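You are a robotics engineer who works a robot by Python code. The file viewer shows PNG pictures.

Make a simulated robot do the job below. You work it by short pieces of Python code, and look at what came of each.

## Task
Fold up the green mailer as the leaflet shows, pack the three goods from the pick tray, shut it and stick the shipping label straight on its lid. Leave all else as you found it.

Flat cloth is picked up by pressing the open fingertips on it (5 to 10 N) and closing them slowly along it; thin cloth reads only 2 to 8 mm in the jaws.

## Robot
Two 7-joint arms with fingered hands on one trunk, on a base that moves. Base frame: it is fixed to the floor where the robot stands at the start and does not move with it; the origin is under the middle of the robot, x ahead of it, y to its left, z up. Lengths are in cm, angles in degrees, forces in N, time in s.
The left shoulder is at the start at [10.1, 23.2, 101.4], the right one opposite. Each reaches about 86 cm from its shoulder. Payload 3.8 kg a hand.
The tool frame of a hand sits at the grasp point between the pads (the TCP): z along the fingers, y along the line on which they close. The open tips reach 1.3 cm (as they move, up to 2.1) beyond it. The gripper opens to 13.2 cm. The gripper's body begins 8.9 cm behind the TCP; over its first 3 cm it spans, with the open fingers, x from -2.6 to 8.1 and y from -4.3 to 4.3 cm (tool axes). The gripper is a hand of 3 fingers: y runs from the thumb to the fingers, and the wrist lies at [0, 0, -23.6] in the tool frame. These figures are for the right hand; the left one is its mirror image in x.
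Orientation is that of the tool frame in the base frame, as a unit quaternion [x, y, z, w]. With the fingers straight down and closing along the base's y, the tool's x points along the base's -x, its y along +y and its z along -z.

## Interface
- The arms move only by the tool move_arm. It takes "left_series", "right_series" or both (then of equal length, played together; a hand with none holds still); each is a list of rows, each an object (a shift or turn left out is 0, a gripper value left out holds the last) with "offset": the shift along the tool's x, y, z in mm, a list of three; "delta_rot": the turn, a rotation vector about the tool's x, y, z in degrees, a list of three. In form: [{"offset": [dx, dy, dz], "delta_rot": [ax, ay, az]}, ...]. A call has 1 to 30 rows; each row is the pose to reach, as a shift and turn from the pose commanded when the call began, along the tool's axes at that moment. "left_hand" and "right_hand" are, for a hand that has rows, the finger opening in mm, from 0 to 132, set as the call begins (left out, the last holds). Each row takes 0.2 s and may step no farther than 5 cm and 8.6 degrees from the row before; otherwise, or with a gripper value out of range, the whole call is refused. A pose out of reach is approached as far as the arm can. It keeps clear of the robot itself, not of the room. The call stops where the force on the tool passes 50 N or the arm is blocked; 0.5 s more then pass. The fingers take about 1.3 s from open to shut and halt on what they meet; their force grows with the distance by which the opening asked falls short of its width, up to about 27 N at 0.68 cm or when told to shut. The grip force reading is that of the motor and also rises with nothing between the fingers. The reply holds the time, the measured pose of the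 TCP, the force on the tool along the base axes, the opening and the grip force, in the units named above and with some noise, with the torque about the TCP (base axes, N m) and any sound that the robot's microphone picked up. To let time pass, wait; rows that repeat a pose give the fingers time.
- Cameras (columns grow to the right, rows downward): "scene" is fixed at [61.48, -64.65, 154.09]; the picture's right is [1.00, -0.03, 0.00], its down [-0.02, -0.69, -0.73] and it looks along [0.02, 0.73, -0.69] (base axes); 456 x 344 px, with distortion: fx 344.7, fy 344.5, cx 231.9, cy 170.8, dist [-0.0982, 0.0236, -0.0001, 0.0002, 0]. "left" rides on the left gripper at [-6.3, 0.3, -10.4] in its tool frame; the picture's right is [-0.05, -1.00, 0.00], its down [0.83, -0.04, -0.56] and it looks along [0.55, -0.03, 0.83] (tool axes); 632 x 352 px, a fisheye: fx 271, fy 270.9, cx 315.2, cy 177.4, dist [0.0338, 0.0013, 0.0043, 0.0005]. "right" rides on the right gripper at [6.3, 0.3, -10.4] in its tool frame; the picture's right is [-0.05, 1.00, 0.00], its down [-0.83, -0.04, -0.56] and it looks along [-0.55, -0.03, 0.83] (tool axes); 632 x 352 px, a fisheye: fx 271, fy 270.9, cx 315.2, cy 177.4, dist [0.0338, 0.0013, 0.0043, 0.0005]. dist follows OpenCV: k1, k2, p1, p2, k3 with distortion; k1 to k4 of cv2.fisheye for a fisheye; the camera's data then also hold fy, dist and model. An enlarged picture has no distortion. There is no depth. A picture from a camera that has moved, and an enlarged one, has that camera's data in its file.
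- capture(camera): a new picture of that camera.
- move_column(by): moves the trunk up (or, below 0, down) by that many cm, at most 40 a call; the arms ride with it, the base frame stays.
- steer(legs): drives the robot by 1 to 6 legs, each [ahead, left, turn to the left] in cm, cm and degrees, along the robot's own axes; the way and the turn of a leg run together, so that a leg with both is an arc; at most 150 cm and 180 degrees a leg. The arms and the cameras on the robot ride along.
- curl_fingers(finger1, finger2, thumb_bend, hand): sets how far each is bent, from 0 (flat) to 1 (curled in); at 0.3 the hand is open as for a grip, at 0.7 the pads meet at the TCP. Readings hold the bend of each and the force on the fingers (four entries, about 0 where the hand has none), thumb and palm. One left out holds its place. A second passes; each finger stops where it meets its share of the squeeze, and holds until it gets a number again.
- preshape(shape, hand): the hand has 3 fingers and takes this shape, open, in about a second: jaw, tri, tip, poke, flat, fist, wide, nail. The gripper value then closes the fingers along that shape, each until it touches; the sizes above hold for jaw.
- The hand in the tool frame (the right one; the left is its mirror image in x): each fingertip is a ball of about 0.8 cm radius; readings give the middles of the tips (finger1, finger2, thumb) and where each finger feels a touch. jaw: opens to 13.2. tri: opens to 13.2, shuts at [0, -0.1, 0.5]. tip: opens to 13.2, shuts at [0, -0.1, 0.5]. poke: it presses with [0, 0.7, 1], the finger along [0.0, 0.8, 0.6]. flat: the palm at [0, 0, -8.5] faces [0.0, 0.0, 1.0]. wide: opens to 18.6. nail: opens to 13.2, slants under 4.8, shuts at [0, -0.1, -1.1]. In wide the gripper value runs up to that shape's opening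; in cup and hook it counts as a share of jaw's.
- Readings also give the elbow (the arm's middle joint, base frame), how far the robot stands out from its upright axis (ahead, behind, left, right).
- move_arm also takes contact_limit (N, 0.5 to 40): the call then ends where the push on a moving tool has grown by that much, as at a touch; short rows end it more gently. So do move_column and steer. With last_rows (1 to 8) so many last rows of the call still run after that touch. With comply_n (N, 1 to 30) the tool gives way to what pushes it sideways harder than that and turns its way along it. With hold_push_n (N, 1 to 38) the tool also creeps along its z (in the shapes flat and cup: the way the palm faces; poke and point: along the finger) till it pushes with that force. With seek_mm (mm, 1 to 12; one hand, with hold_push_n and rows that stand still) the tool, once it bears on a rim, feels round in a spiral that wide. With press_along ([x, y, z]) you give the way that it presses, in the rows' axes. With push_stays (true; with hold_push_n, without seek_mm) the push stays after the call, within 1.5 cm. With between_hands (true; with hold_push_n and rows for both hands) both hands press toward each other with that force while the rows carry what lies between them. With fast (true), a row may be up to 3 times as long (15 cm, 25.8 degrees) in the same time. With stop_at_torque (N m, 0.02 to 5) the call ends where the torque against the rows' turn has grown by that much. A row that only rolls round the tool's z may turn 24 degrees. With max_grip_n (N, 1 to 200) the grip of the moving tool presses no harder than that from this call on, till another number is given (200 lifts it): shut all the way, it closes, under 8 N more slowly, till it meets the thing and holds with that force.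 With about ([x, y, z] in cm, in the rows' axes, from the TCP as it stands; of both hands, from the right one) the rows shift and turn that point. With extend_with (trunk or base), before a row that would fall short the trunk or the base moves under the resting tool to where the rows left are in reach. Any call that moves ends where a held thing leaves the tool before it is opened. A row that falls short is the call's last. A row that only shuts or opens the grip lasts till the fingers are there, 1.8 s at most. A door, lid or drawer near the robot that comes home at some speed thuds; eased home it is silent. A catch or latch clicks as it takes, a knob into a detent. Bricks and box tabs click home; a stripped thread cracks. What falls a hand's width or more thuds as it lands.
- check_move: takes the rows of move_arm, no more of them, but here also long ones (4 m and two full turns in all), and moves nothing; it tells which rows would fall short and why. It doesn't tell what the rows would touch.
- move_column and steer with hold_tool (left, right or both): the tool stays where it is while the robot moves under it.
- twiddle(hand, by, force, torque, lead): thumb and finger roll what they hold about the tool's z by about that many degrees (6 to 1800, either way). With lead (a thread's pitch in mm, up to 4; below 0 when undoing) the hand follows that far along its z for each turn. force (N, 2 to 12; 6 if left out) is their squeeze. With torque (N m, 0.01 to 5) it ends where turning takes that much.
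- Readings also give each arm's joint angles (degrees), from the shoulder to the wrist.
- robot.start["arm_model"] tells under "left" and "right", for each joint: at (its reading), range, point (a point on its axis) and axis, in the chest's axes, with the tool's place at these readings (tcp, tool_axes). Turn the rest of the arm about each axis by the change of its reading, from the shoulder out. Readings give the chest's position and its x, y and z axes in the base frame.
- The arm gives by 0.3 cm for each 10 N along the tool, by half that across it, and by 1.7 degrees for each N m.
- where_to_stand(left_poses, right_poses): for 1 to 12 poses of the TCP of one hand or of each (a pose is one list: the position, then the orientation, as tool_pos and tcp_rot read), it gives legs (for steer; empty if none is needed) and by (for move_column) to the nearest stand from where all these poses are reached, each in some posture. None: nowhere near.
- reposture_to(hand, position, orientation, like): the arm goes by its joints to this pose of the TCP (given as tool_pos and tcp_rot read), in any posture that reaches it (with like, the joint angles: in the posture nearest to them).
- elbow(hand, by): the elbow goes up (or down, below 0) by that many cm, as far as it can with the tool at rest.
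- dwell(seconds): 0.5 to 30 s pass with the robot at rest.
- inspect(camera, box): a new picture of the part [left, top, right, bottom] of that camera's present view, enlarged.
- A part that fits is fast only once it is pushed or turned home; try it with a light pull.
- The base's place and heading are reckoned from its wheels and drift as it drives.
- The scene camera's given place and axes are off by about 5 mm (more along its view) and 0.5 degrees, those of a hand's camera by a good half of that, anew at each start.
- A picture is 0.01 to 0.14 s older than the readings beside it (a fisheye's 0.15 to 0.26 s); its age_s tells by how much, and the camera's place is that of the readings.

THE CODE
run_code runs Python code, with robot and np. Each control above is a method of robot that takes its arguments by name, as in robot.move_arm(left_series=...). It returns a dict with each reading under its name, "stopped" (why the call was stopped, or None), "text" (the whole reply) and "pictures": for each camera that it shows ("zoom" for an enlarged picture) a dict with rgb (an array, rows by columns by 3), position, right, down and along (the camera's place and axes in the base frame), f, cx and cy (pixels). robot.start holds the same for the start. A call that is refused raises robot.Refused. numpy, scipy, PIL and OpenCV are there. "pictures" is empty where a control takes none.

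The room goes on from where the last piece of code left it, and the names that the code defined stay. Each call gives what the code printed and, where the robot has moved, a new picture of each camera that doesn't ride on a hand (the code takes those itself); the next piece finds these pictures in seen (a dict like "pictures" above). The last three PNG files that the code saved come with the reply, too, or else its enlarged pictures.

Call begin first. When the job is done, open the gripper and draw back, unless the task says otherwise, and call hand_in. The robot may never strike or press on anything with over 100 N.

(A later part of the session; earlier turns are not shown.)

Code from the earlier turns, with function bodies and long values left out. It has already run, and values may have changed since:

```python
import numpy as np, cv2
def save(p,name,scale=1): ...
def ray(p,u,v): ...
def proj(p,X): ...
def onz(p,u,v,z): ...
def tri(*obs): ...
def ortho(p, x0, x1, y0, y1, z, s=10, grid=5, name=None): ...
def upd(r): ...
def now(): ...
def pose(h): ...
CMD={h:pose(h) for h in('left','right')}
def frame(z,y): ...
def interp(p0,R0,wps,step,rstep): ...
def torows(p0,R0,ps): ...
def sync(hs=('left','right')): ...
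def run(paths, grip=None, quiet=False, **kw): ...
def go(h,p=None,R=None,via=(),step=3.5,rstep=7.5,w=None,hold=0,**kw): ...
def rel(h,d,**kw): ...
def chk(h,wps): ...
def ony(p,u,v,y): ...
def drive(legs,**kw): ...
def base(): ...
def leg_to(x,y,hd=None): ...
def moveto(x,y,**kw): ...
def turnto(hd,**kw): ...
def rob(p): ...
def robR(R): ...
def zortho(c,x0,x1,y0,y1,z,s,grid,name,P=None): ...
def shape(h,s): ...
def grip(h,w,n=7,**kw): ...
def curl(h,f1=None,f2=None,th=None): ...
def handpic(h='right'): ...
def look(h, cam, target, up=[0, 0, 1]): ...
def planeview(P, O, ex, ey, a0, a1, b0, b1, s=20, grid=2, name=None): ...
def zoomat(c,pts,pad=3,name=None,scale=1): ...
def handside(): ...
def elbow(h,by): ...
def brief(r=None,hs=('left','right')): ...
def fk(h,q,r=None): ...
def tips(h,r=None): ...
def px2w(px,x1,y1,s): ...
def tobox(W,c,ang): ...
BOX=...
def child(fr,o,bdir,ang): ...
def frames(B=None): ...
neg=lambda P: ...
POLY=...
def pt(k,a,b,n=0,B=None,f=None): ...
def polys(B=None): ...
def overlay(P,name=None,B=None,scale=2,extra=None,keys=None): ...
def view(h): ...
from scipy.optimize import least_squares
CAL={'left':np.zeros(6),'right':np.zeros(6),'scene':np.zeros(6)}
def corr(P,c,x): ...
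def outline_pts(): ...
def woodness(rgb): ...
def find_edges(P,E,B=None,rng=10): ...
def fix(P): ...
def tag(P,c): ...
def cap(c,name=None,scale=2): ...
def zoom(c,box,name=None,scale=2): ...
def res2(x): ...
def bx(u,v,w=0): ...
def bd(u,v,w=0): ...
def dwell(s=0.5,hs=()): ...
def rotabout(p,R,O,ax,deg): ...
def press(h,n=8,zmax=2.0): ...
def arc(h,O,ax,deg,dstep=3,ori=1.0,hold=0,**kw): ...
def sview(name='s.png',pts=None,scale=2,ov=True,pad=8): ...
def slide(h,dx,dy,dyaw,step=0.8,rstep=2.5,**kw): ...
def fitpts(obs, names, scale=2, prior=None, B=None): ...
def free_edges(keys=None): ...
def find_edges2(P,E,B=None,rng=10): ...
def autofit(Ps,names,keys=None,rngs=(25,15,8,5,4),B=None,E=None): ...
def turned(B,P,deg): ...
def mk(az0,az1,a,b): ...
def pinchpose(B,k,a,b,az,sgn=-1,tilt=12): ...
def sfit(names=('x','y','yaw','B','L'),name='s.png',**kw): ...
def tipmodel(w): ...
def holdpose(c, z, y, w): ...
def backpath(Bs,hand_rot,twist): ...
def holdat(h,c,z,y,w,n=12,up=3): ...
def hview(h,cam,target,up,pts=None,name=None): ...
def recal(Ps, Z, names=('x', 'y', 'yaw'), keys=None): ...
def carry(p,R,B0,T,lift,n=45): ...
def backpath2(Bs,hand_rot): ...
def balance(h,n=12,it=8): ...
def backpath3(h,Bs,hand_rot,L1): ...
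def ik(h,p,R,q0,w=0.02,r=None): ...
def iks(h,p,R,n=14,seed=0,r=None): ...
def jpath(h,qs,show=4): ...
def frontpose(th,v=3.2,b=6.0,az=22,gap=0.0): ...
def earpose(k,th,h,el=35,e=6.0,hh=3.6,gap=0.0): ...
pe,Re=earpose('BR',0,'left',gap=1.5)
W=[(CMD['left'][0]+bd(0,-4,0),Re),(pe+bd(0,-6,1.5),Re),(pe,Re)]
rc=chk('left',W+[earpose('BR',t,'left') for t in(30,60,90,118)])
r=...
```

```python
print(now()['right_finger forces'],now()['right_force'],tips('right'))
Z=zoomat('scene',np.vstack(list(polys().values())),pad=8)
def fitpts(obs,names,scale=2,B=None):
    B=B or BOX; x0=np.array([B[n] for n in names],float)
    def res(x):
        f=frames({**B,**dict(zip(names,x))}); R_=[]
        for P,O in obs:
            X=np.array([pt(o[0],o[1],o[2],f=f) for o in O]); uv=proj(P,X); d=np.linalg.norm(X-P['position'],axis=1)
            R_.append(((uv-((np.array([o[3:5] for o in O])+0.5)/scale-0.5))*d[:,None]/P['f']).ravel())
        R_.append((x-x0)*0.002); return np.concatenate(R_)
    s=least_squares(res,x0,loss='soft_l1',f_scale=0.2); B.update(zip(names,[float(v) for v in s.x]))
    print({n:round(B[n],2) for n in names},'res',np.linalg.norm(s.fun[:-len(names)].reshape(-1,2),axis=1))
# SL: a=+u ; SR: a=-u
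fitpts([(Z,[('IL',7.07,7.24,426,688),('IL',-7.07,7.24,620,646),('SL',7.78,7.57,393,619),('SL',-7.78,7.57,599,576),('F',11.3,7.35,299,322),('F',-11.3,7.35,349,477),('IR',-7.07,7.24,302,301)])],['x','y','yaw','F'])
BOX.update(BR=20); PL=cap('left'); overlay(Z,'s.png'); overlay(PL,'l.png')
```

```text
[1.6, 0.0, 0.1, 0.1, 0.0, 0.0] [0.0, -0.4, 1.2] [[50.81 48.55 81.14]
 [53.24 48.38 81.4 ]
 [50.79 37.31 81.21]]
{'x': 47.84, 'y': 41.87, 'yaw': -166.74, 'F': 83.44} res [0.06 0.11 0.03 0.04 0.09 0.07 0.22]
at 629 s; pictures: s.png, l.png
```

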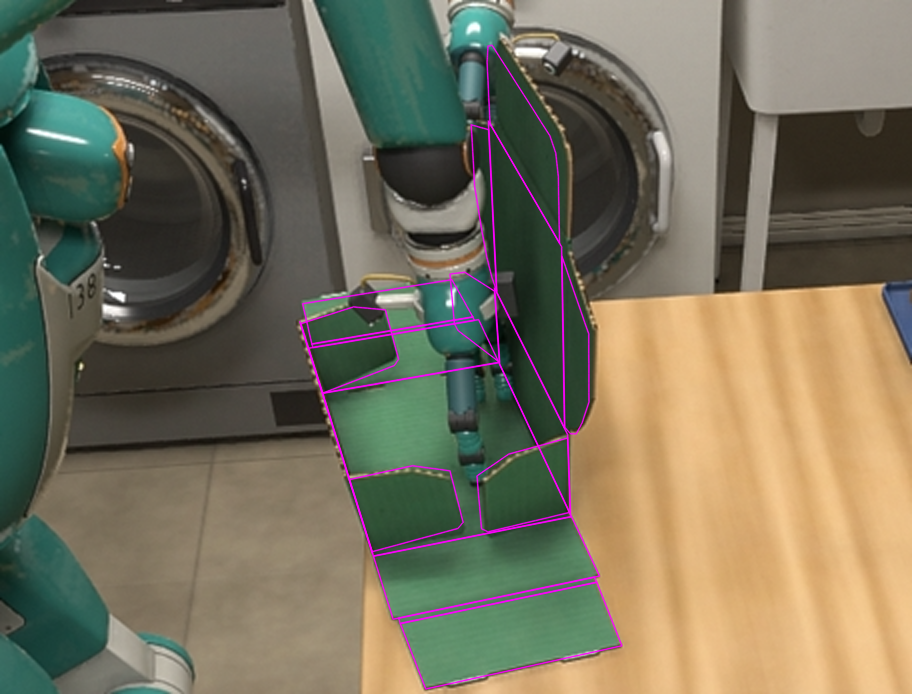

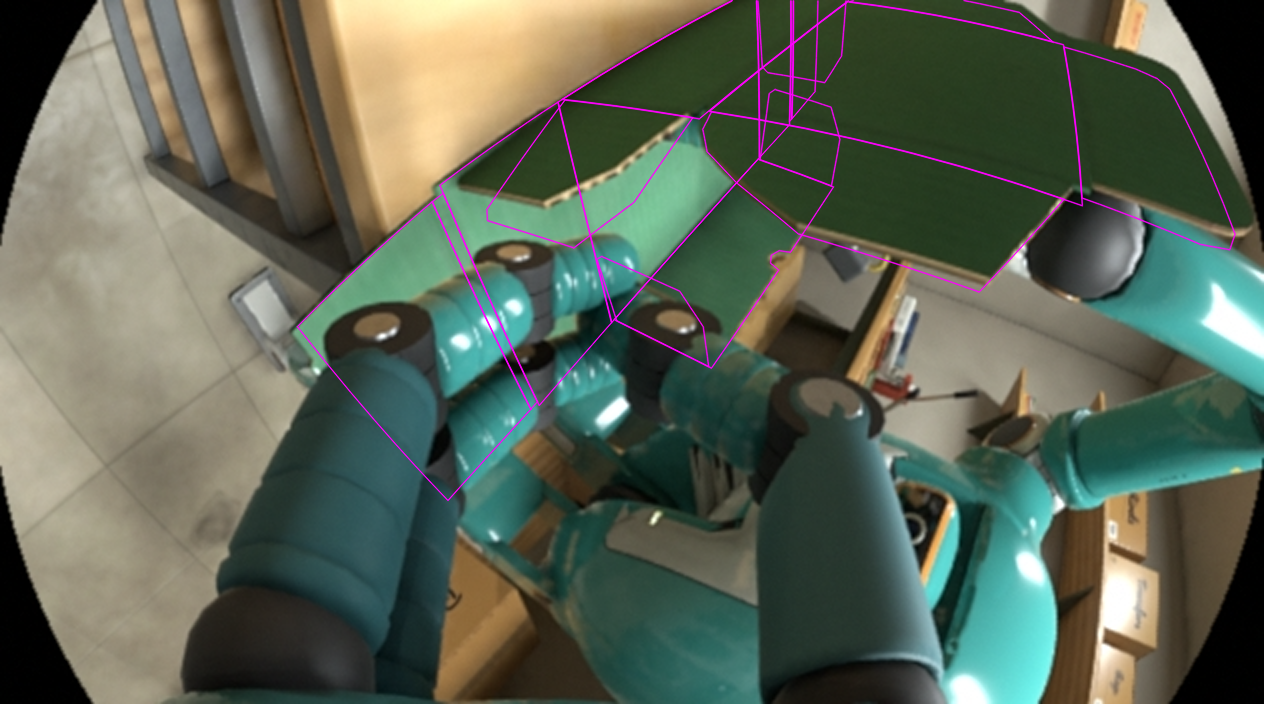

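```python
sync(); BOX.update(BR=8,B=86,L=-1)
rel('right',[0,0,1.5],quiet=True)
yl=bd(0,-1)
holdat('right',bx(-0.8,1,1.0),bd(-0.1,-0.03,-1),yl,95,n=8,up=1.5); balance('right',20)
Z=sfit(('x','y','yaw'),rngs=(8,5,4),keys=['F','IL','IR','FR'])
```

```text
r p [49.49 41.29 81.74] z [ 0.1   0.04 -0.99] y [-0.23  0.97  0.02] F [-0.1, 0.4, 4.9] w 9.58 g 0.1
   elb [41.48, 30.86, 133.09] q [142.4, 19.4, -146.7, 113.1, -64.9, 13.9, 166.4]
[1.2, 0.1, 0.0, 0.1, 4.0, 0.0]
right hold [9.1, 0.0, 0.1, 0.1, 7.6, 0.1] [0.7, -2.2, 16.3]
{'x': 47.92, 'y': 42.04, 'yaw': -167.12} [43] rms 0.133
at 639 s; pictures: scene, s.png
```

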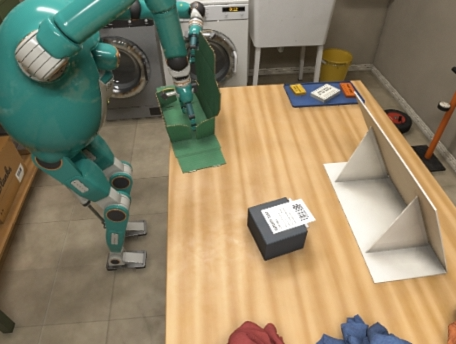

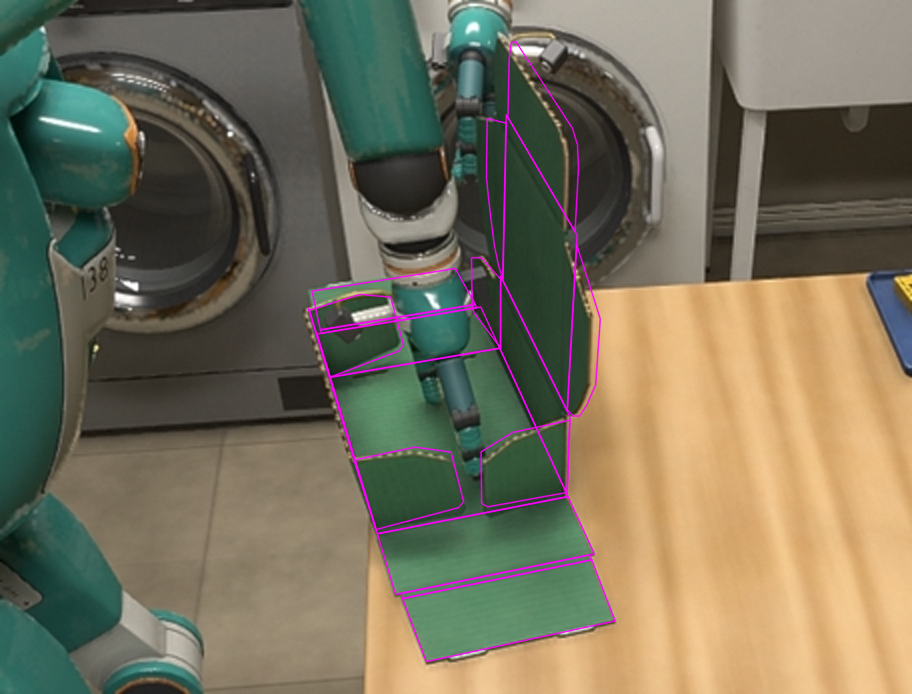

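```python
BOX['B']=88
pe,Re=earpose('BR',0,'left',gap=1.5)
W=[(pe+bd(0,-6,4),Re),(pe+bd(0,-3,0),Re),(pe,Re)]
rc=chk('left',W+[earpose('BR',t,'left') for t in(30,60,90,118)])
if 'every row' in rc['text']:
    r=go('left',*W[-1],via=W[:-1],step=2.5); BOX['B']=89.5; print(r['right_force'])
    if r['right_force'][2]<12: balance('right',20)
    r=run({'left':[earpose('BR',t,'left',gap=g) for t,g in [(0,1.0),(0,0.5)]+[(t,0) for t in list(range(0,61,5))+list(range(64,121,4))+[120]]]}); print(r['right_force'])
    r=run({'left':[earpose('BR',t,'left') for t in list(range(112,68,-6))]})
    rel('left',bd(0,-5,2)); rel('left',bd(6,-3,6)); dwell(1)
    BOX['BR']=86; overlay(cap('left'),'l.png'); Z=sview()
```

```text
every row is in reach
left fingertips at the last pose, as now bent (base frame): [[49.6, 53.0, 84.0], [47.3, 52.5, 84.0], [48.4, 52.8, 84.4]]
l p [55.11 61.8  83.99] z [ 0.18 -0.8  -0.58] y [-0.13  0.56 -0.82] F [0.9, 0.0, -0.1] w 0.0 g 27.0
   elb [24.12, 93.4, 100.06] q [43.2, 58.5, -34.6, 96.4, -70.7, 54.6, -62.9]
[-0.2, -0.9, 16.2]
l p [48.55 52.9  84.16] z [ 0.18 -0.8  -0.58] y [-0.13  0.56 -0.82] F [-1.1, 1.2, 0.4] w 0.0 g 15.8
   elb [23.56, 93.41, 99.04] q [41.7, 57.5, -42.0, 115.7, -89.9, 43.6, -39.8]
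[-0.7, -1.4, 15.4]
l p [48.19 57.09 84.22] z [ 0.18 -0.8  -0.58] y [-0.13  0.56 -0.82] F [0.3, 0.1, 0.6] w 0.0 g 14.7
   elb [21.25, 95.11, 100.21] q [37.8, 61.9, -37.6, 114.4, -81.1, 45.0, -48.9]
l p [47.05 61.96 86.31] z [ 0.18 -0.8  -0.58] y [-0.13  0.56 -0.82] F [-1.2, 0.5, -1.0] w 0.0 g 22.5
   elb [18.2, 97.61, 103.2] q [31.9, 69.0, -30.2, 115.6, -71.3, 47.5, -56.6]
l p [40.6  63.59 92.35] z [ 0.18 -0.8  -0.57] y [-0.13  0.56 -0.82] F [1.4, -0.5, -0.4] w 0.0 g 27.1
   elb [12.7, 100.6, 110.64] q [17.7, 84.7, -16.8, 130.7, -60.9, 41.3, -56.8]
at 657 s; pictures: scene, l.png, s.png
```

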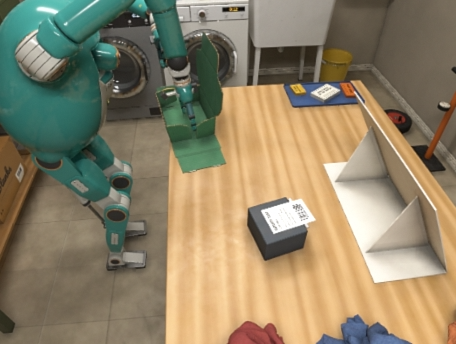

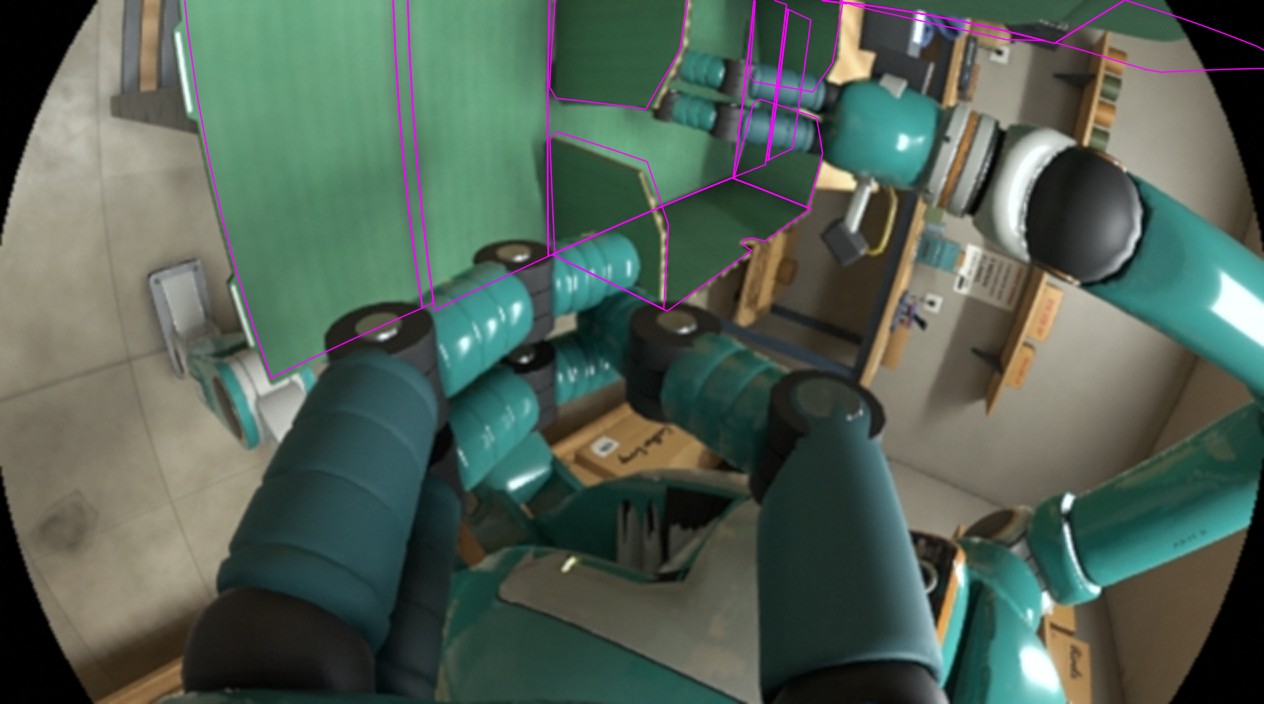

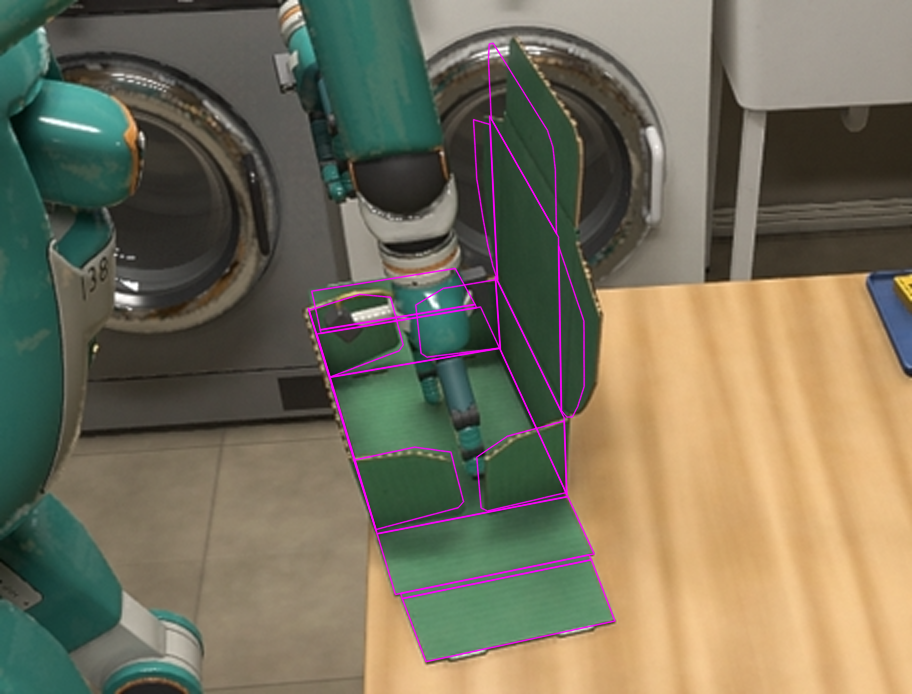

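```python
BOX.update(B=86,L=-1,F=82.5)
Re=CMD['left'][1]; T=Re.apply(np.array(now()['left_fingertips'])[:2]); j=int(np.argmax(T@bd(-1,0)))
def fp(th,gap): return pt('F',9.0,5.5,-(0.95+gap),B={**BOX,'F':th})-T[j],Re
go('left',fp(82,2)[0]+[0,0,6],Re); go('left',*fp(82,1.5),step=2)
r=run({'left':[fp(82,0.7)]+[fp(t,0) for t in(82,85,88,91,93,93)]}); print(r['right_force'])
go('left',*fp(82,2),step=1); rel('left',bd(0,-12,6),w=50)
BOX['F']=90; Z=sview()
rel('right',[0,0,3],quiet=True); grip('right',40,n=4,quiet=True)
zr=bd(0,-0.17,-1); yr=bd(1,0)
rc=chk('right',[(bx(0,2,5),frame(bd(0,-0.1,-1),bd(1,-1))),(bx(0,3.5,3),frame(zr,yr))])
```

```text
OFF left 7.29 0.3
l p [36.49 54.88 91.84] z [ 0.19 -0.8  -0.57] y [-0.12  0.56 -0.82] F [0.8, 0.0, 0.0] w 0.0 g 26.3
  > left hand out of reach, approached as far as the arm can: row 3 (row 3: joint 4 at its end (1 is at the shoulder); short by 0.6 cm and 0.0 degrees)
   elb [14.35, 96.88, 100.35] q [20.6, 65.8, -18.9, 144.0, -95.4, 50.1, -25.0]
l p [33.73 48.81 86.54] z [ 0.19 -0.8  -0.57] y [-0.13  0.55 -0.82] F [-7.3, 10.6, 12.7] w 0.0 g 27.3
   elb [7.89, 82.55, 85.54] q [8.3, 27.9, -17.7, 143.7, -119.6, 77.5, -33.0]
l p [36.32 49.12 86.75] z [ 0.19 -0.8  -0.57] y [-0.12  0.56 -0.82] F [-2.7, 5.8, 12.3] w 0.0 g 26.9
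   elb [10.35, 82.7, 85.68] q [12.8, 28.0, -16.2, 140.0, -116.9, 78.0, -32.9]
[-0.1, 3.2, 16.0]
l p [33.42 48.16 86.2 ] z [ 0.18 -0.8  -0.57] y [-0.12  0.55 -0.82] F [-4.0, -1.0, 10.5] w 0.0 g 26.8
   elb [7.45, 82.18, 85.5] q [8.1, 27.1, -18.8, 143.6, -120.7, 77.6, -33.3]
OFF left 11.14 0.5
l p [33.26 50.31 86.61] z [ 0.18 -0.8  -0.57] y [-0.13  0.56 -0.82] F [0.0, 0.1, -0.8] w 4.95 g 0.0
  > left hand out of reach, approached as far as the arm can: row 1 (row 1: joint 4 at its end (1 is at the shoulder); short by 1.2 cm and 0.0 degrees)
   elb [5.35, 66.13, 82.99] q [3.2, -3.0, 0.1, 143.8, -124.6, 108.7, -52.1]
every row is in reach
right fingertips at the last pose, as now bent (base frame): [[46.1, 37.0, 82.3], [45.5, 39.2, 82.7], [51.3, 39.4, 82.6]]
at 670 s; pictures: scene, s.png
```

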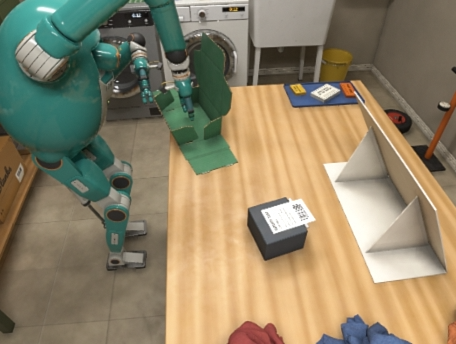

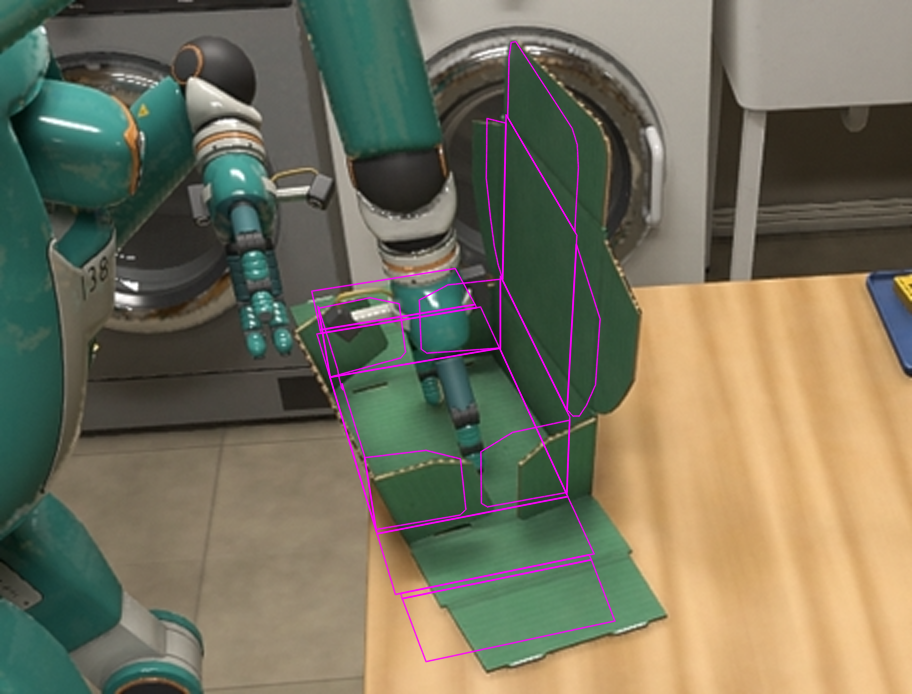

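```python
class Off(Exception): pass
_run=run
def run(paths,grip=None,quiet=False,allow=False,**kw):
    r=_run(paths,grip=grip,quiet=quiet,**kw)
    if not allow and 'contact_limit' not in kw and 'hold_push_n' not in kw:
        for h,v in paths.items():
            if r['stopped'] or np.linalg.norm(pose(h)[0]-v[-1][0])>0.9+0.04*np.linalg.norm(r[h+'_force']):
                brief(r,[h]); raise Off('%s did not arrive'%h)
    return r
r=drive([[-8,0,0]],hold_tool='right'); brief()
Z=zoomat('scene',np.vstack(list(polys().values())),pad=14); save(Z,'s.png',2)
```

```text
[0.18, 43.49, 4.6] None [52.3, 28.0, 30.1, 30.0]
l p [25.63 49.76 86.53] z [ 0.17 -0.8  -0.57] y [-0.13  0.56 -0.82] F [0.2, -0.2, -0.2] w 4.95 g 0.0
r p [49.6  41.4  84.01] z [ 0.09  0.04 -0.99] y [-0.23  0.97  0.02] F [0.9, 0.0, -0.3] w 3.99 g 0.1
   elb [-2.65, 65.98, 82.66] q [3.3, -3.0, 0.0, 143.8, -124.7, 108.7, -52.0]
   elb [36.58, 24.31, 129.89] q [132.0, 29.7, -136.2, 96.5, -57.9, 32.5, 146.6]
at 672 s; pictures: scene, s.png
```

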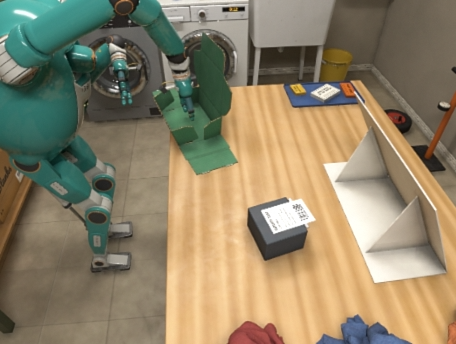

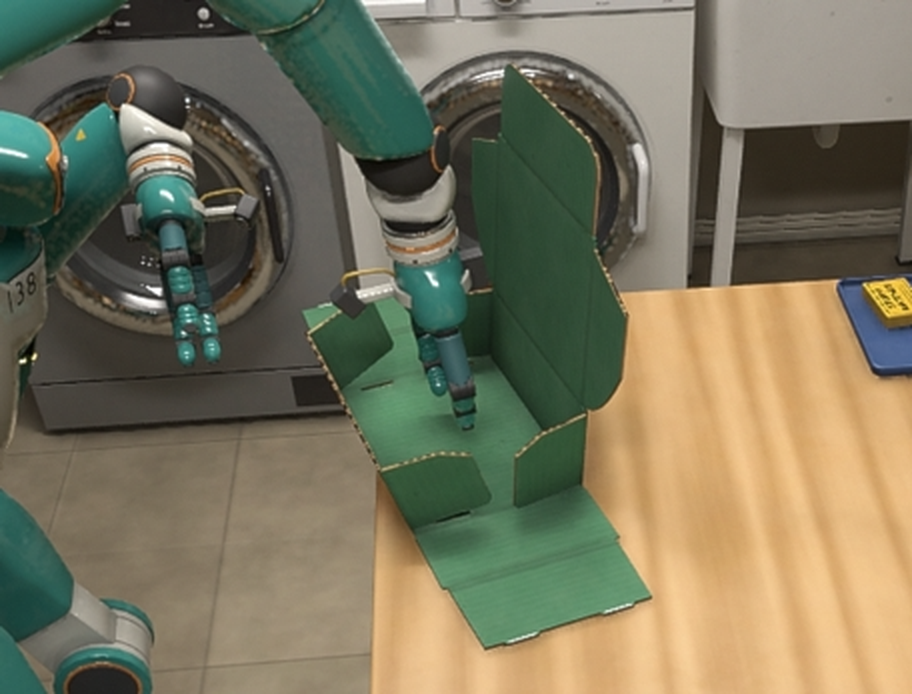

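```python
fitpts([(Z,[('IL',7.07,7.24,486,647),('IL',-7.07,7.24,651,596),('SL',7.78,7.57,444,588),('SL',-7.78,7.57,620,540),('F',11.3,7.35,306,333),('F',-11.3,7.35,381,470),('IR',-7.07,7.24,304,311),
 ('BL',-5.6,7.2,516,457),('BL',-0.65,7.2,515,503),('B',11.3,7.45,586,412),('FL',5.6,7.2,472,456),('FL',0.65,7.2,491,498),('FR',-0.65,7.2,393,343),('L',10.5,14.8,595,240),('L',-10.5,14.8,501,137)])],['x','y','yaw','F','B','L','BL','FL','FR'])
overlay(Z,'s.png')
_W=[0,2,6,13.2]
_TH=np.array([[(-.85,.4),(-2.4,-1.4),(-4.5,-4.2)],[(-1.9,.4),(-3.2,-1.45),(-5.1,-4.35)],[(-3.9,.4),(-4.6,-1.6),(-6,-4.85)],[(-7.5,.4),(-7.45,-1.7),(-6.1,-5)]])
_FI=np.array([[(.8,.5),(2.5,-.8),(4.1,-4.1)],[(1.8,.5),(3.35,-.8),(4.6,-4.2)],[(3.8,.45),(5.1,-1.1),(5.7,-4.7)],[(7.4,.5),(7.2,-1.55),(6.05,-4.9)]])
def handballs(h,W):
    out=[]; names=[]
    for nm,x,A,by in(('f1',1.2,_FI,2.8),('f2',-1.2,_FI,2.8),('th',0,_TH,-2.8)):
        J=[[np.interp(W,_W,A[:,i,j]) for j in(0,1)] for i in range(3)]+[[by,-9.2]]; J=np.array(J); rad=[0.88,1.0,1.12,1.15]
        for i in range(3):
            for t in np.linspace(0,1,3+2*i,endpoint=False):
                q=J[i]*(1-t)+J[i+1]*t; out.append((x,q[0],q[1],rad[i]*(1-t)+rad[i+1]*t)); names.append(nm+('tip' if i==0 and t==0 else str(i)))
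    for y in(-1.8,0,1.8):
        for z in(-11.2,-13): out.append((0,y,z,2.8)); names.append('body')
    for z in(-16,-19,-23.6): out.append((0,0,z,3.8)); names.append('wrist')
    for x,z,r_ in((4,-12.3,1.2),(6.5,-11,1.7),(-3.3,-12,1.2)): out.append((x,0.2,z,r_)); names.append('cam')
    out=np.array(out)
    if h=='left': out[:,0]*=-1
    return out,names
def polydist(X,fr,poly):
    O,a,b,n=fr; D=X-O; q=np.stack([D@a,D@b],1); hN=D@n; P=np.array(poly,float); d=np.full(len(X),1e9); ins=np.zeros(len(X),bool)
    for i in range(len(P)):
        p0,p1=P[i],P[(i+1)%len(P)]; e=p1-p0; t=np.clip((q-p0)@e/(e@e),0,1); d=np.minimum(d,np.linalg.norm(q-p0-t[:,None]*e,axis=1))
        if e[1]!=0: ins^=((p0[1]>q[:,1])!=(p1[1]>q[:,1]))&(q[:,0]<p0[0]+(q[:,1]-p0[1])*e[0]/e[1])
    return np.hypot(np.where(ins,0,d),hN)
def tabledist(X):
    S_=CAL['scene']; o=np.array([41.0,64.5]); a=np.radians(2.1+S_[2]+2.56); ex=np.array([np.cos(a),np.sin(a)]); ey=np.array([-ex[1],ex[0]])
    q=X[:,:2]-o; dx=np.maximum(-(q@ex),0); dy=np.maximum(q@ey,0); dz=np.maximum(np.maximum(X[:,2]-80,70-X[:,2]),0)
    return np.sqrt(dx*dx+dy*dy+dz*dz)
def clear(h,p,R,W,B=None,thr=0.5):
    H,nm=handballs(h,W); X=R.apply(H[:,:3])+p; f=frames(B); res={}
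    for k in POLY:
        d=polydist(X,f[k],POLY[k])-H[:,3]-0.08; i=int(np.argmin(d))
        if d[i]<thr: res[k]=(round(float(d[i]),1),nm[i])
    d=tabledist(X)-H[:,3]; i=int(np.argmin(d))
    if d[i]<thr: res['table']=(round(float(d[i]),1),nm[i])
    return res
def sweep(h,wps,W,thr=0.5,start=None):
    ps=interp(*(start or CMD[h]),wps,1.0,4); worst={}
    for i,(p,R) in enumerate(ps):
        for k,v in clear(h,p,R,W,thr=thr).items():
            if k not in worst or v[0]<worst[k][0]: worst[k]=v+(i,len(ps))
    print('sweep',h,worst); return worst
def safe(h,wps,W=None,thr=0.4,ignore=(),**kw):
    W=now()[h+'_width'] if W is None else W
    wps=[(np.array(p,float),R) for p,R in wps]
    w={k:v for k,v in sweep(h,wps,W,thr).items() if k not in ignore}
    t=robot.check_move(**{h+'_series':torows(*CMD[h],wps)})['text']
    if w or 'every row' not in t: print(t); raise Off('not safe')
    return go(h,*wps[-1],via=wps[:-1],**kw)
print(clear('left',*CMD['left'],5,thr=5),clear('right',*CMD['right'],4,thr=3))
```

```text
{'x': 49.05, 'y': 40.63, 'yaw': -160.44, 'F': 74.36, 'B': 85.89, 'L': -1.45, 'BL': 77.13, 'FL': 77.08, 'FR': 70.65} res [0.07 0.11 0.04 0.29 0.1  0.11 0.1  0.07 0.15 0.1  0.04 0.02 0.03 0.21 0.15]
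{} {'base': (2.4, 'f1tip'), 'table': (2.6, 'f1tip')}
at 672 s; pictures: s.png
```

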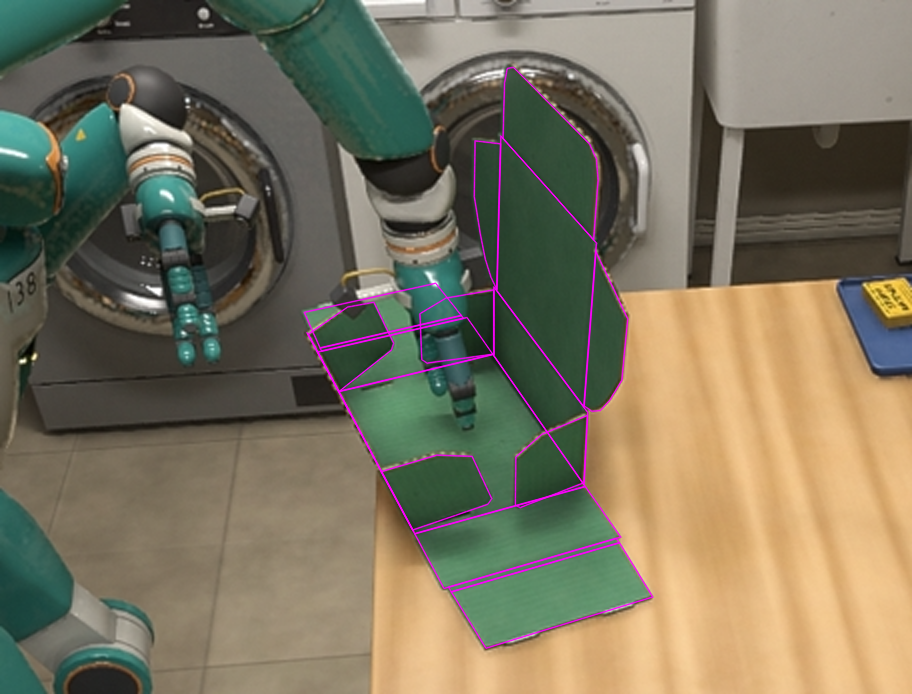

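```python
Re=CMD['left'][1]
safe('left',[([29,48,84],Re),([30,52,86],Re)])
elbow('left',14)
zr=bd(0,-0.17,-1); yr=bd(1,0)
safe('right',[(bx(0,2,6),frame(bd(0,-0.1,-1),bd(1,-1))),(bx(0,3.5,4),frame(zr,yr))])
holdat('right',bx(-0.3,3.3,1.0),zr,yr,40,n=8,up=2); balance('right',20)
print(clear('right',*CMD['right'],4,thr=1.5))
```

```text
sweep left {}
l p [29.89 51.92 86.16] z [ 0.17 -0.8  -0.57] y [-0.13  0.56 -0.82] F [0.8, 0.5, 0.1] w 4.96 g 0.0
   elb [1.2, 74.94, 83.33] q [10.7, 13.3, -1.2, 136.1, -114.8, 96.1, -45.3]
elbow [7.46, 94.34, 97.02] [23.4, 59.2, -31.0, 136.9, -104.2, 47.7, -28.0] None
sweep right {}
r p [50.22 37.46 84.27] z [-0.06  0.16 -0.99] y [-0.94 -0.34 -0.  ] F [-0.1, -0.4, -0.5] w 3.99 g 0.1
   elb [37.94, 12.38, 123.48] q [113.5, 48.6, -112.8, 93.0, -65.8, 50.5, 39.4]
r p [50.28 38.04 82.01] z [-0.09  0.13 -0.99] y [-0.94 -0.34  0.04] F [-0.1, -1.2, 5.2] w 3.89 g 0.0
   elb [39.19, 13.81, 121.51] q [110.7, 44.7, -112.5, 88.2, -64.8, 51.8, 38.2]
[0.0, 0.1, 0.0, 0.0, 5.3, 0.1]
right hold [9.9, 0.1, 0.1, 0.1, 6.7, 0.0] [0.4, -2.2, 17.2]
{'base': (-0.6, 'thtip'), 'B': (1.0, 'th2'), 'table': (-0.4, 'thtip')}
at 691 s; pictures: scene
```

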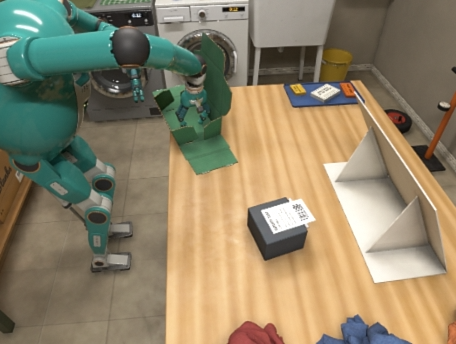

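```python
grip('left',12,n=5,quiet=True)
Rf=frame(bd(-0.4,0.75,-0.53),[0,0,-1])
def touch(h,k,a,b,R,W,B,side=-1,gap=0.0,ball='f1tip'):
    # pose at which the hand just touches panel k (from its outer face if side=-1), the named ball over (a,b)
    H,nm=handballs(h,W); f=frames(B); n=f[k][3]*side; T=R.apply(H[nm.index(ball),:3]); p=pt(k,a,b,f=f)+n*4-T
    for i in range(6):
        d=(polydist(R.apply(H[:,:3])+p,f[k],POLY[k])-H[:,3]-0.08).min(); p=p-n*(d-gap)
    return p,R
fp=lambda th,gap: touch('left','F',4.5,5.6,Rf,1.2,{**BOX,'F':th},gap=gap,ball='f1tip')
print(clear('left',*fp(74,1.5),1.2,thr=2), clear('left',*fp(93,0),1.2,B={**BOX,'F':93},thr=1))
safe('left',[fp(74,2.0)])
r=run({'left':[fp(74,1)]+[fp(t,0) for t in(74,78,82,85,88,91,93,95,95,95)]}); print(r['right_force'])
go('left',*fp(80,2),step=1); dwell(2)
BOX['F']=88; Z=sview()
```

```text
{'F': (1.5, 'thtip')} {'F': (0.0, 'f1tip')}
sweep left {}
left hand would fall short: row 1 (row 1: joint 5 at its end (1 is at the shoulder); short by 2.2 cm and 6.0 degrees; another posture of the arm reaches the last pose; with extend_with the robot looks for a place from which the rows are in reach)
left fingertips at the last pose, as now bent (base frame): [[35.7, 40.6, 84.8], [34.2, 38.8, 84.8], [36.0, 38.8, 87.3]]
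Traceback (most recent call last):
  File "code95", line 12, in <module>
    safe('left',[fp(74,2.0)])
    ~~~~^^^^^^^^^^^^^^^^^^^^^
  File "code93", line 51, in safe
    if w or 'every row' not in t: print(t); raise Off('not safe')
                                            ^^^^^^^^^^^^^^^^^^^^^
Off: not safe
at 693 s; pictures: scene
```

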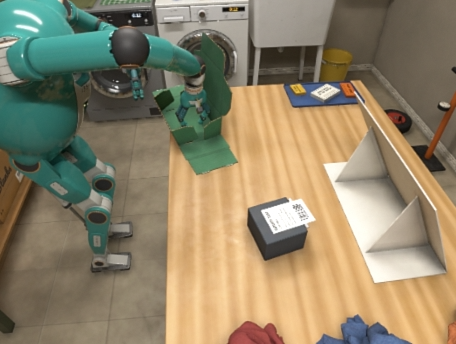

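```python
Rf=frame(bd(-0.12,0.82,-0.55),[0,0,-1])
fp=lambda th,gap: touch('left','F',5.5,5.6,Rf,1.2,{**BOX,'F':th},gap=gap,ball='f1tip')
print(clear('left',*fp(74,1.5),1.2,thr=2), clear('left',*fp(93,0),1.2,B={**BOX,'F':93},thr=1))
chk('left',[fp(74,2),fp(95,0)])
safe('left',[fp(74,2.0)])
r=run({'left':[fp(74,1)]+[fp(t,0) for t in(74,78,82,85,88,91,93,95,95,95)]}); print(r['right_force'])
go('left',*fp(80,2),step=1); dwell(2)
BOX['F']=88; Z=sview()
```

```text
{'F': (1.5, 'f1tip'), 'FR': (1.9, 'f12')} {'F': (-0.0, 'f1tip'), 'FR': (0.6, 'f12')}
every row is in reach
left fingertips at the last pose, as now bent (base frame): [[39.3, 42.9, 85.9], [37.2, 41.8, 86.0], [38.9, 41.0, 88.4]]
sweep left {}
l p [34.71 40.71 86.38] z [ 0.39 -0.74 -0.55] y [-0.26  0.49 -0.83] F [0.6, -1.0, 0.5] w 1.21 g 0.1
   elb [12.18, 81.73, 87.19] q [30.1, 30.2, -40.5, 134.1, -145.0, 62.5, 1.2]
l p [38.34 42.11 87.31] z [ 0.39 -0.73 -0.55] y [-0.25  0.49 -0.83] F [-0.7, -0.9, -0.4] w 1.22 g 0.1
   elb [14.13, 82.6, 88.52] q [34.3, 32.4, -36.8, 129.9, -137.5, 61.1, -1.0]
[-1.3, -3.1, 17.6]
l p [35.2  41.06 86.67] z [ 0.39 -0.73 -0.55] y [-0.26  0.49 -0.83] F [0.5, -0.5, 0.0] w 1.22 g 0.1
   elb [12.16, 81.91, 87.46] q [30.6, 30.6, -39.7, 134.0, -143.7, 62.7, 0.9]
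at 700 s; pictures: scene, s.png
```

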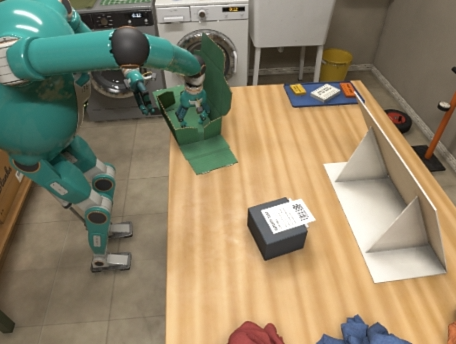

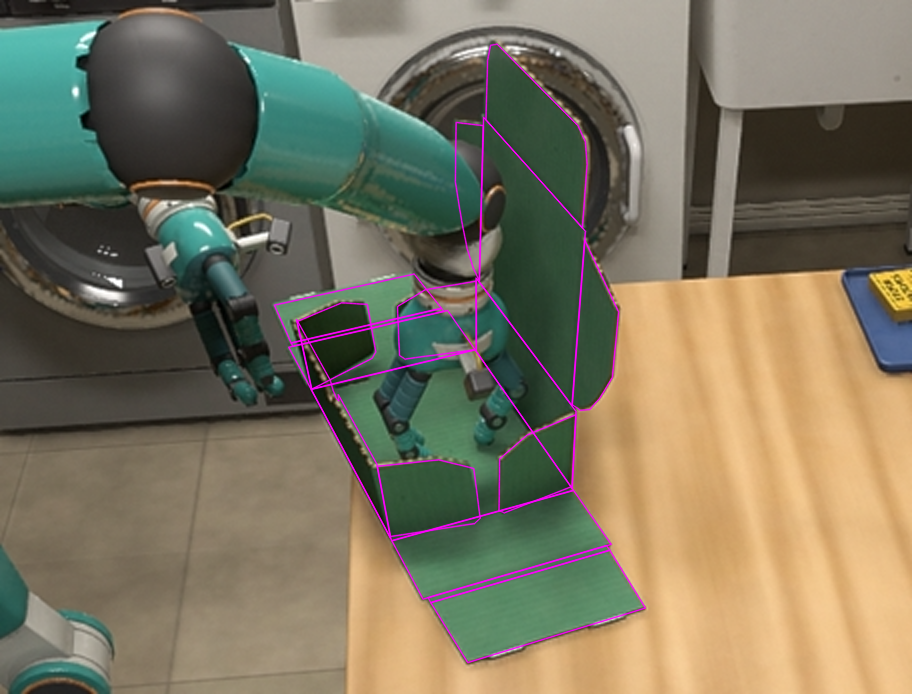

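```python
BOX['F']=87
Rq=frame(bd(0,0.7,-0.7),[0,0,-1])
def ep(k,th,gap=0,h='left',R=None,hh=2.6,e=5.8):
    sg=1 if k in('FL','BR') else -1
    ball={'FR':'f1tip','BR':'f2tip','FL':'f2tip','BL':'f1tip'}[k]
    return touch(h,k,sg*hh,e,R or Rq,1.2,{**BOX,k:th},gap=gap,ball=ball)
for k,th in(('FR',70),('FR',128),('BR',80),('BR',128)): print(k,th,clear('left',*ep(k,th),1.2,B={**BOX,k:th},thr=0.8))
p1=ep('FR',68,1.5)[0]
safe('left',[(CMD['left'][0]+bd(0.5,-8,3),Rf),(CMD['left'][0]+bd(0,-13,3),Rq),(p1+bd(0,-2,4),Rq),(p1,Rq)])
r=run({'left':[ep('FR',t) for t in list(range(70,131,5))+[130]]}); print(r['right_force'])
r=run({'left':[ep('FR',t) for t in list(range(122,70,-8))]+[ep('FR',74,1.5)]}); BOX['FR']=86
p1=ep('BR',74,1.5)[0]
safe('left',[(p1,Rq)])
r=run({'left':[ep('BR',t) for t in list(range(75,131,5))+[130]]}); print(r['right_force'])
r=run({'left':[ep('BR',t) for t in list(range(122,70,-8))]+[ep('BR',74,1.5)]}); BOX['BR']=86
rel('left',bd(5,-8,5)); dwell(1)
overlay(cap('left'),'l.png'); Z=sview()
```

```text
FR 70 {'FR': (-0.0, 'thtip')}
FR 128 {'FR': (0.0, 'thtip')}
BR 80 {'BR': (-0.0, 'thtip')}
BR 128 {'BR': (0.0, 'thtip'), 'DR': (-0.4, 'cam')}
sweep left {}
left hand would fall short: row 1, 2 (row 1: joint 4 at its end (1 is at the shoulder); short by 0.8 cm and 0.0 degrees; another posture of the arm reaches the last pose; with extend_with the robot looks for a place from which the rows are in reach)
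left fingertips at the last pose, as now bent (base frame): [[39.4, 55.3, 83.1], [37.2, 54.4, 83.2], [39.0, 53.0, 85.2]]
Traceback (most recent call last):
  File "code97", line 10, in <module>
    safe('left',[(CMD['left'][0]+bd(0.5,-8,3),Rf),(CMD['left'][0]+bd(0,-13,3),Rq),(p1+bd(0,-2,4),Rq),(p1,Rq)])
    ~~~~^^^^^^^^^^^^^^^^^^^^^^^^^^^^^^^^^^^^^^^^^^^^^^^^^^^^^^^^^^^^^^^^^^^^^^^^^^^^^^^^^^^^^^^^^^^^^^^^^^^^^^
  File "code93", line 51, in safe
    if w or 'every row' not in t: print(t); raise Off('not safe')
                                            ^^^^^^^^^^^^^^^^^^^^^
Off: not safe
at 700 s; pictures: scene
```

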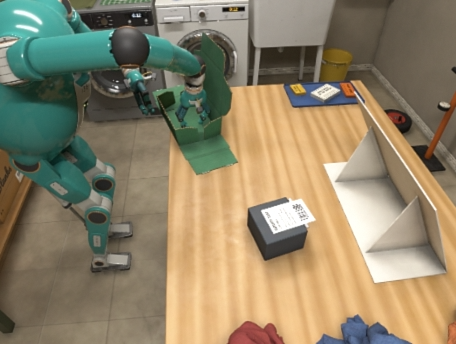

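```python
def rehold(h,n=18):
    sync([h]); run({h:[CMD[h]]*3},quiet=True); balance(h,n,it=10)
r=drive([[-6,0,0]],hold_tool='both'); rehold('right',20)
Rq=frame(bd(0,0.82,-0.57),[0,0,-1])
def ep(k,th,gap=0,h='left',R=None,hh=2.9,e=5.8):
    sg=1 if k in('FL','BR') else -1
    ball={'FR':'f1tip','BR':'f2tip','FL':'f2tip','BL':'f1tip'}[k]
    return touch(h,k,sg*hh,e,R or Rq,1.2,{**BOX,k:th},gap=gap,ball=ball)
for k,th in(('FR',70),('FR',128),('BR',80),('BR',128)): print(k,th,clear('left',*ep(k,th),1.2,B={**BOX,k:th},thr=0.8))
Z=sfit(('x','y','yaw'),rngs=(8,5,4),keys=['F','IL','IR'])
p1=ep('FR',68,1.5)[0]
safe('left',[(CMD['left'][0]+bd(0.5,-8,2),Rf),(CMD['left'][0]+bd(0,-14,1),Rq),(p1+bd(0,-2,2),Rq),(p1,Rq)])
```

```text
[-6.1, 42.96, 4.7] None [63.0, 28.0, 44.3, 37.9]
right hold [5.5, 0.0, 0.0, 0.1, 11.7, 0.1] [-0.2, -0.3, 17.7]
FR 70 {'FR': (-0.0, 'thtip')}
FR 128 {'FR': (-0.0, 'thtip')}
BR 80 {'BR': (-0.0, 'thtip')}
BR 128 {'BR': (-0.0, 'thtip')}
{'x': 48.66, 'y': 40.69, 'yaw': -160.0} [42] rms 0.203
sweep left {}
l p [38.44 54.44 84.51] z [ 0.27 -0.78 -0.57] y [-0.19  0.54 -0.82] F [-0.6, -0.3, -0.5] w 1.22 g 0.0
   elb [8.27, 89.94, 94.65] q [35.2, 49.4, -27.5, 111.1, -95.0, 53.1, -39.2]
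at 713 s; pictures: scene, s.png
```

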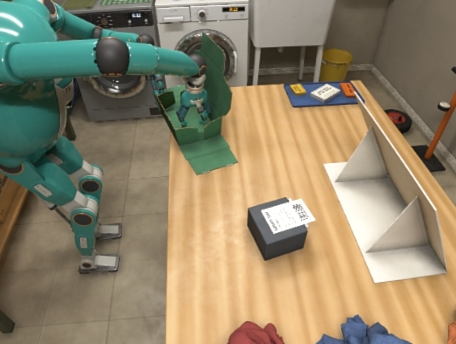

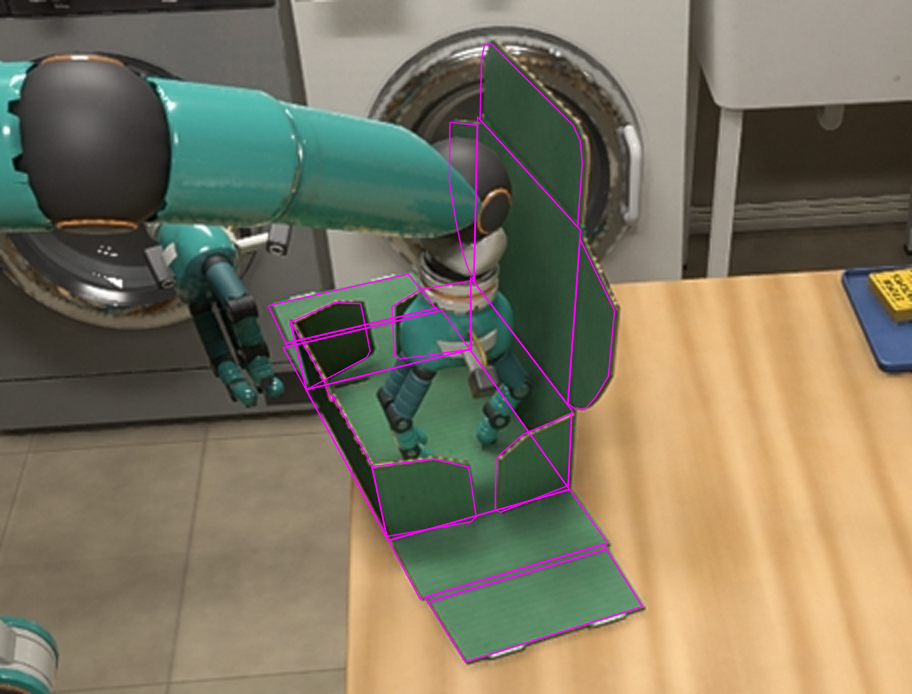

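```python
BOX.update(x=49.05,y=40.63,yaw=-160.44)
r=run({'left':[ep('FR',t) for t in list(range(70,131,5))+[130]]}); print(r['right_force'])
r=run({'left':[ep('FR',t) for t in list(range(122,70,-8))]+[ep('FR',74,1.5)]}); BOX['FR']=86
p1=ep('BR',74,1.5)[0]
safe('left',[(p1,Rq)])
r=run({'left':[ep('BR',t) for t in list(range(75,126,5))+[125]]}); print(r['right_force'])
r=run({'left':[ep('BR',t) for t in list(range(118,70,-8))]+[ep('BR',74,1.5)]}); BOX['BR']=86
rel('left',bd(3,-9,5)); dwell(1)
overlay(cap('left'),'l.png'); Z=sview()
```

```text
l p [43.45 48.61 84.7 ] z [ 0.27 -0.78 -0.57] y [-0.19  0.53 -0.82] F [0.4, 0.4, 0.3] w 1.28 g 0.1
   elb [13.93, 85.06, 93.97] q [45.8, 40.5, -33.3, 101.8, -100.6, 53.5, -35.0]
[-0.7, -1.1, 18.1]
l p [39.34 54.16 84.63] z [ 0.27 -0.78 -0.57] y [-0.19  0.54 -0.82] F [-0.2, -0.7, -0.5] w 1.12 g 0.1
   elb [8.77, 89.68, 94.91] q [36.8, 49.0, -28.3, 109.6, -94.9, 53.0, -39.2]
sweep left {}
l p [48.04 57.29 84.84] z [ 0.27 -0.78 -0.57] y [-0.19  0.53 -0.82] F [0.6, 1.1, -0.8] w 1.11 g 0.1
   elb [14.45, 87.26, 96.18] q [47.7, 44.7, -27.5, 87.6, -85.3, 59.0, -53.2]
l p [48.37 50.88 84.9 ] z [ 0.27 -0.78 -0.57] y [-0.19  0.54 -0.82] F [-0.8, -0.3, -0.7] w 1.22 g 0.0
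   elb [16.57, 84.46, 95.43] q [51.3, 39.8, -32.6, 89.5, -92.6, 55.1, -44.7]
[-0.5, -0.6, 15.8]
l p [48.17 57.33 84.66] z [ 0.27 -0.78 -0.57] y [-0.19  0.54 -0.82] F [-0.5, -0.4, -0.4] w 1.13 g 0.0
   elb [14.22, 86.91, 95.92] q [47.5, 44.3, -27.3, 87.5, -85.8, 59.0, -53.3]
l p [42.26 64.79 89.65] z [ 0.27 -0.78 -0.57] y [-0.19  0.54 -0.82] F [-0.4, 0.1, 0.5] w 1.13 g 0.1
   elb [7.97, 93.32, 98.79] q [37.1, 57.9, -17.2, 100.7, -76.6, 62.6, -52.6]
at 726 s; pictures: scene, l.png, s.png
```

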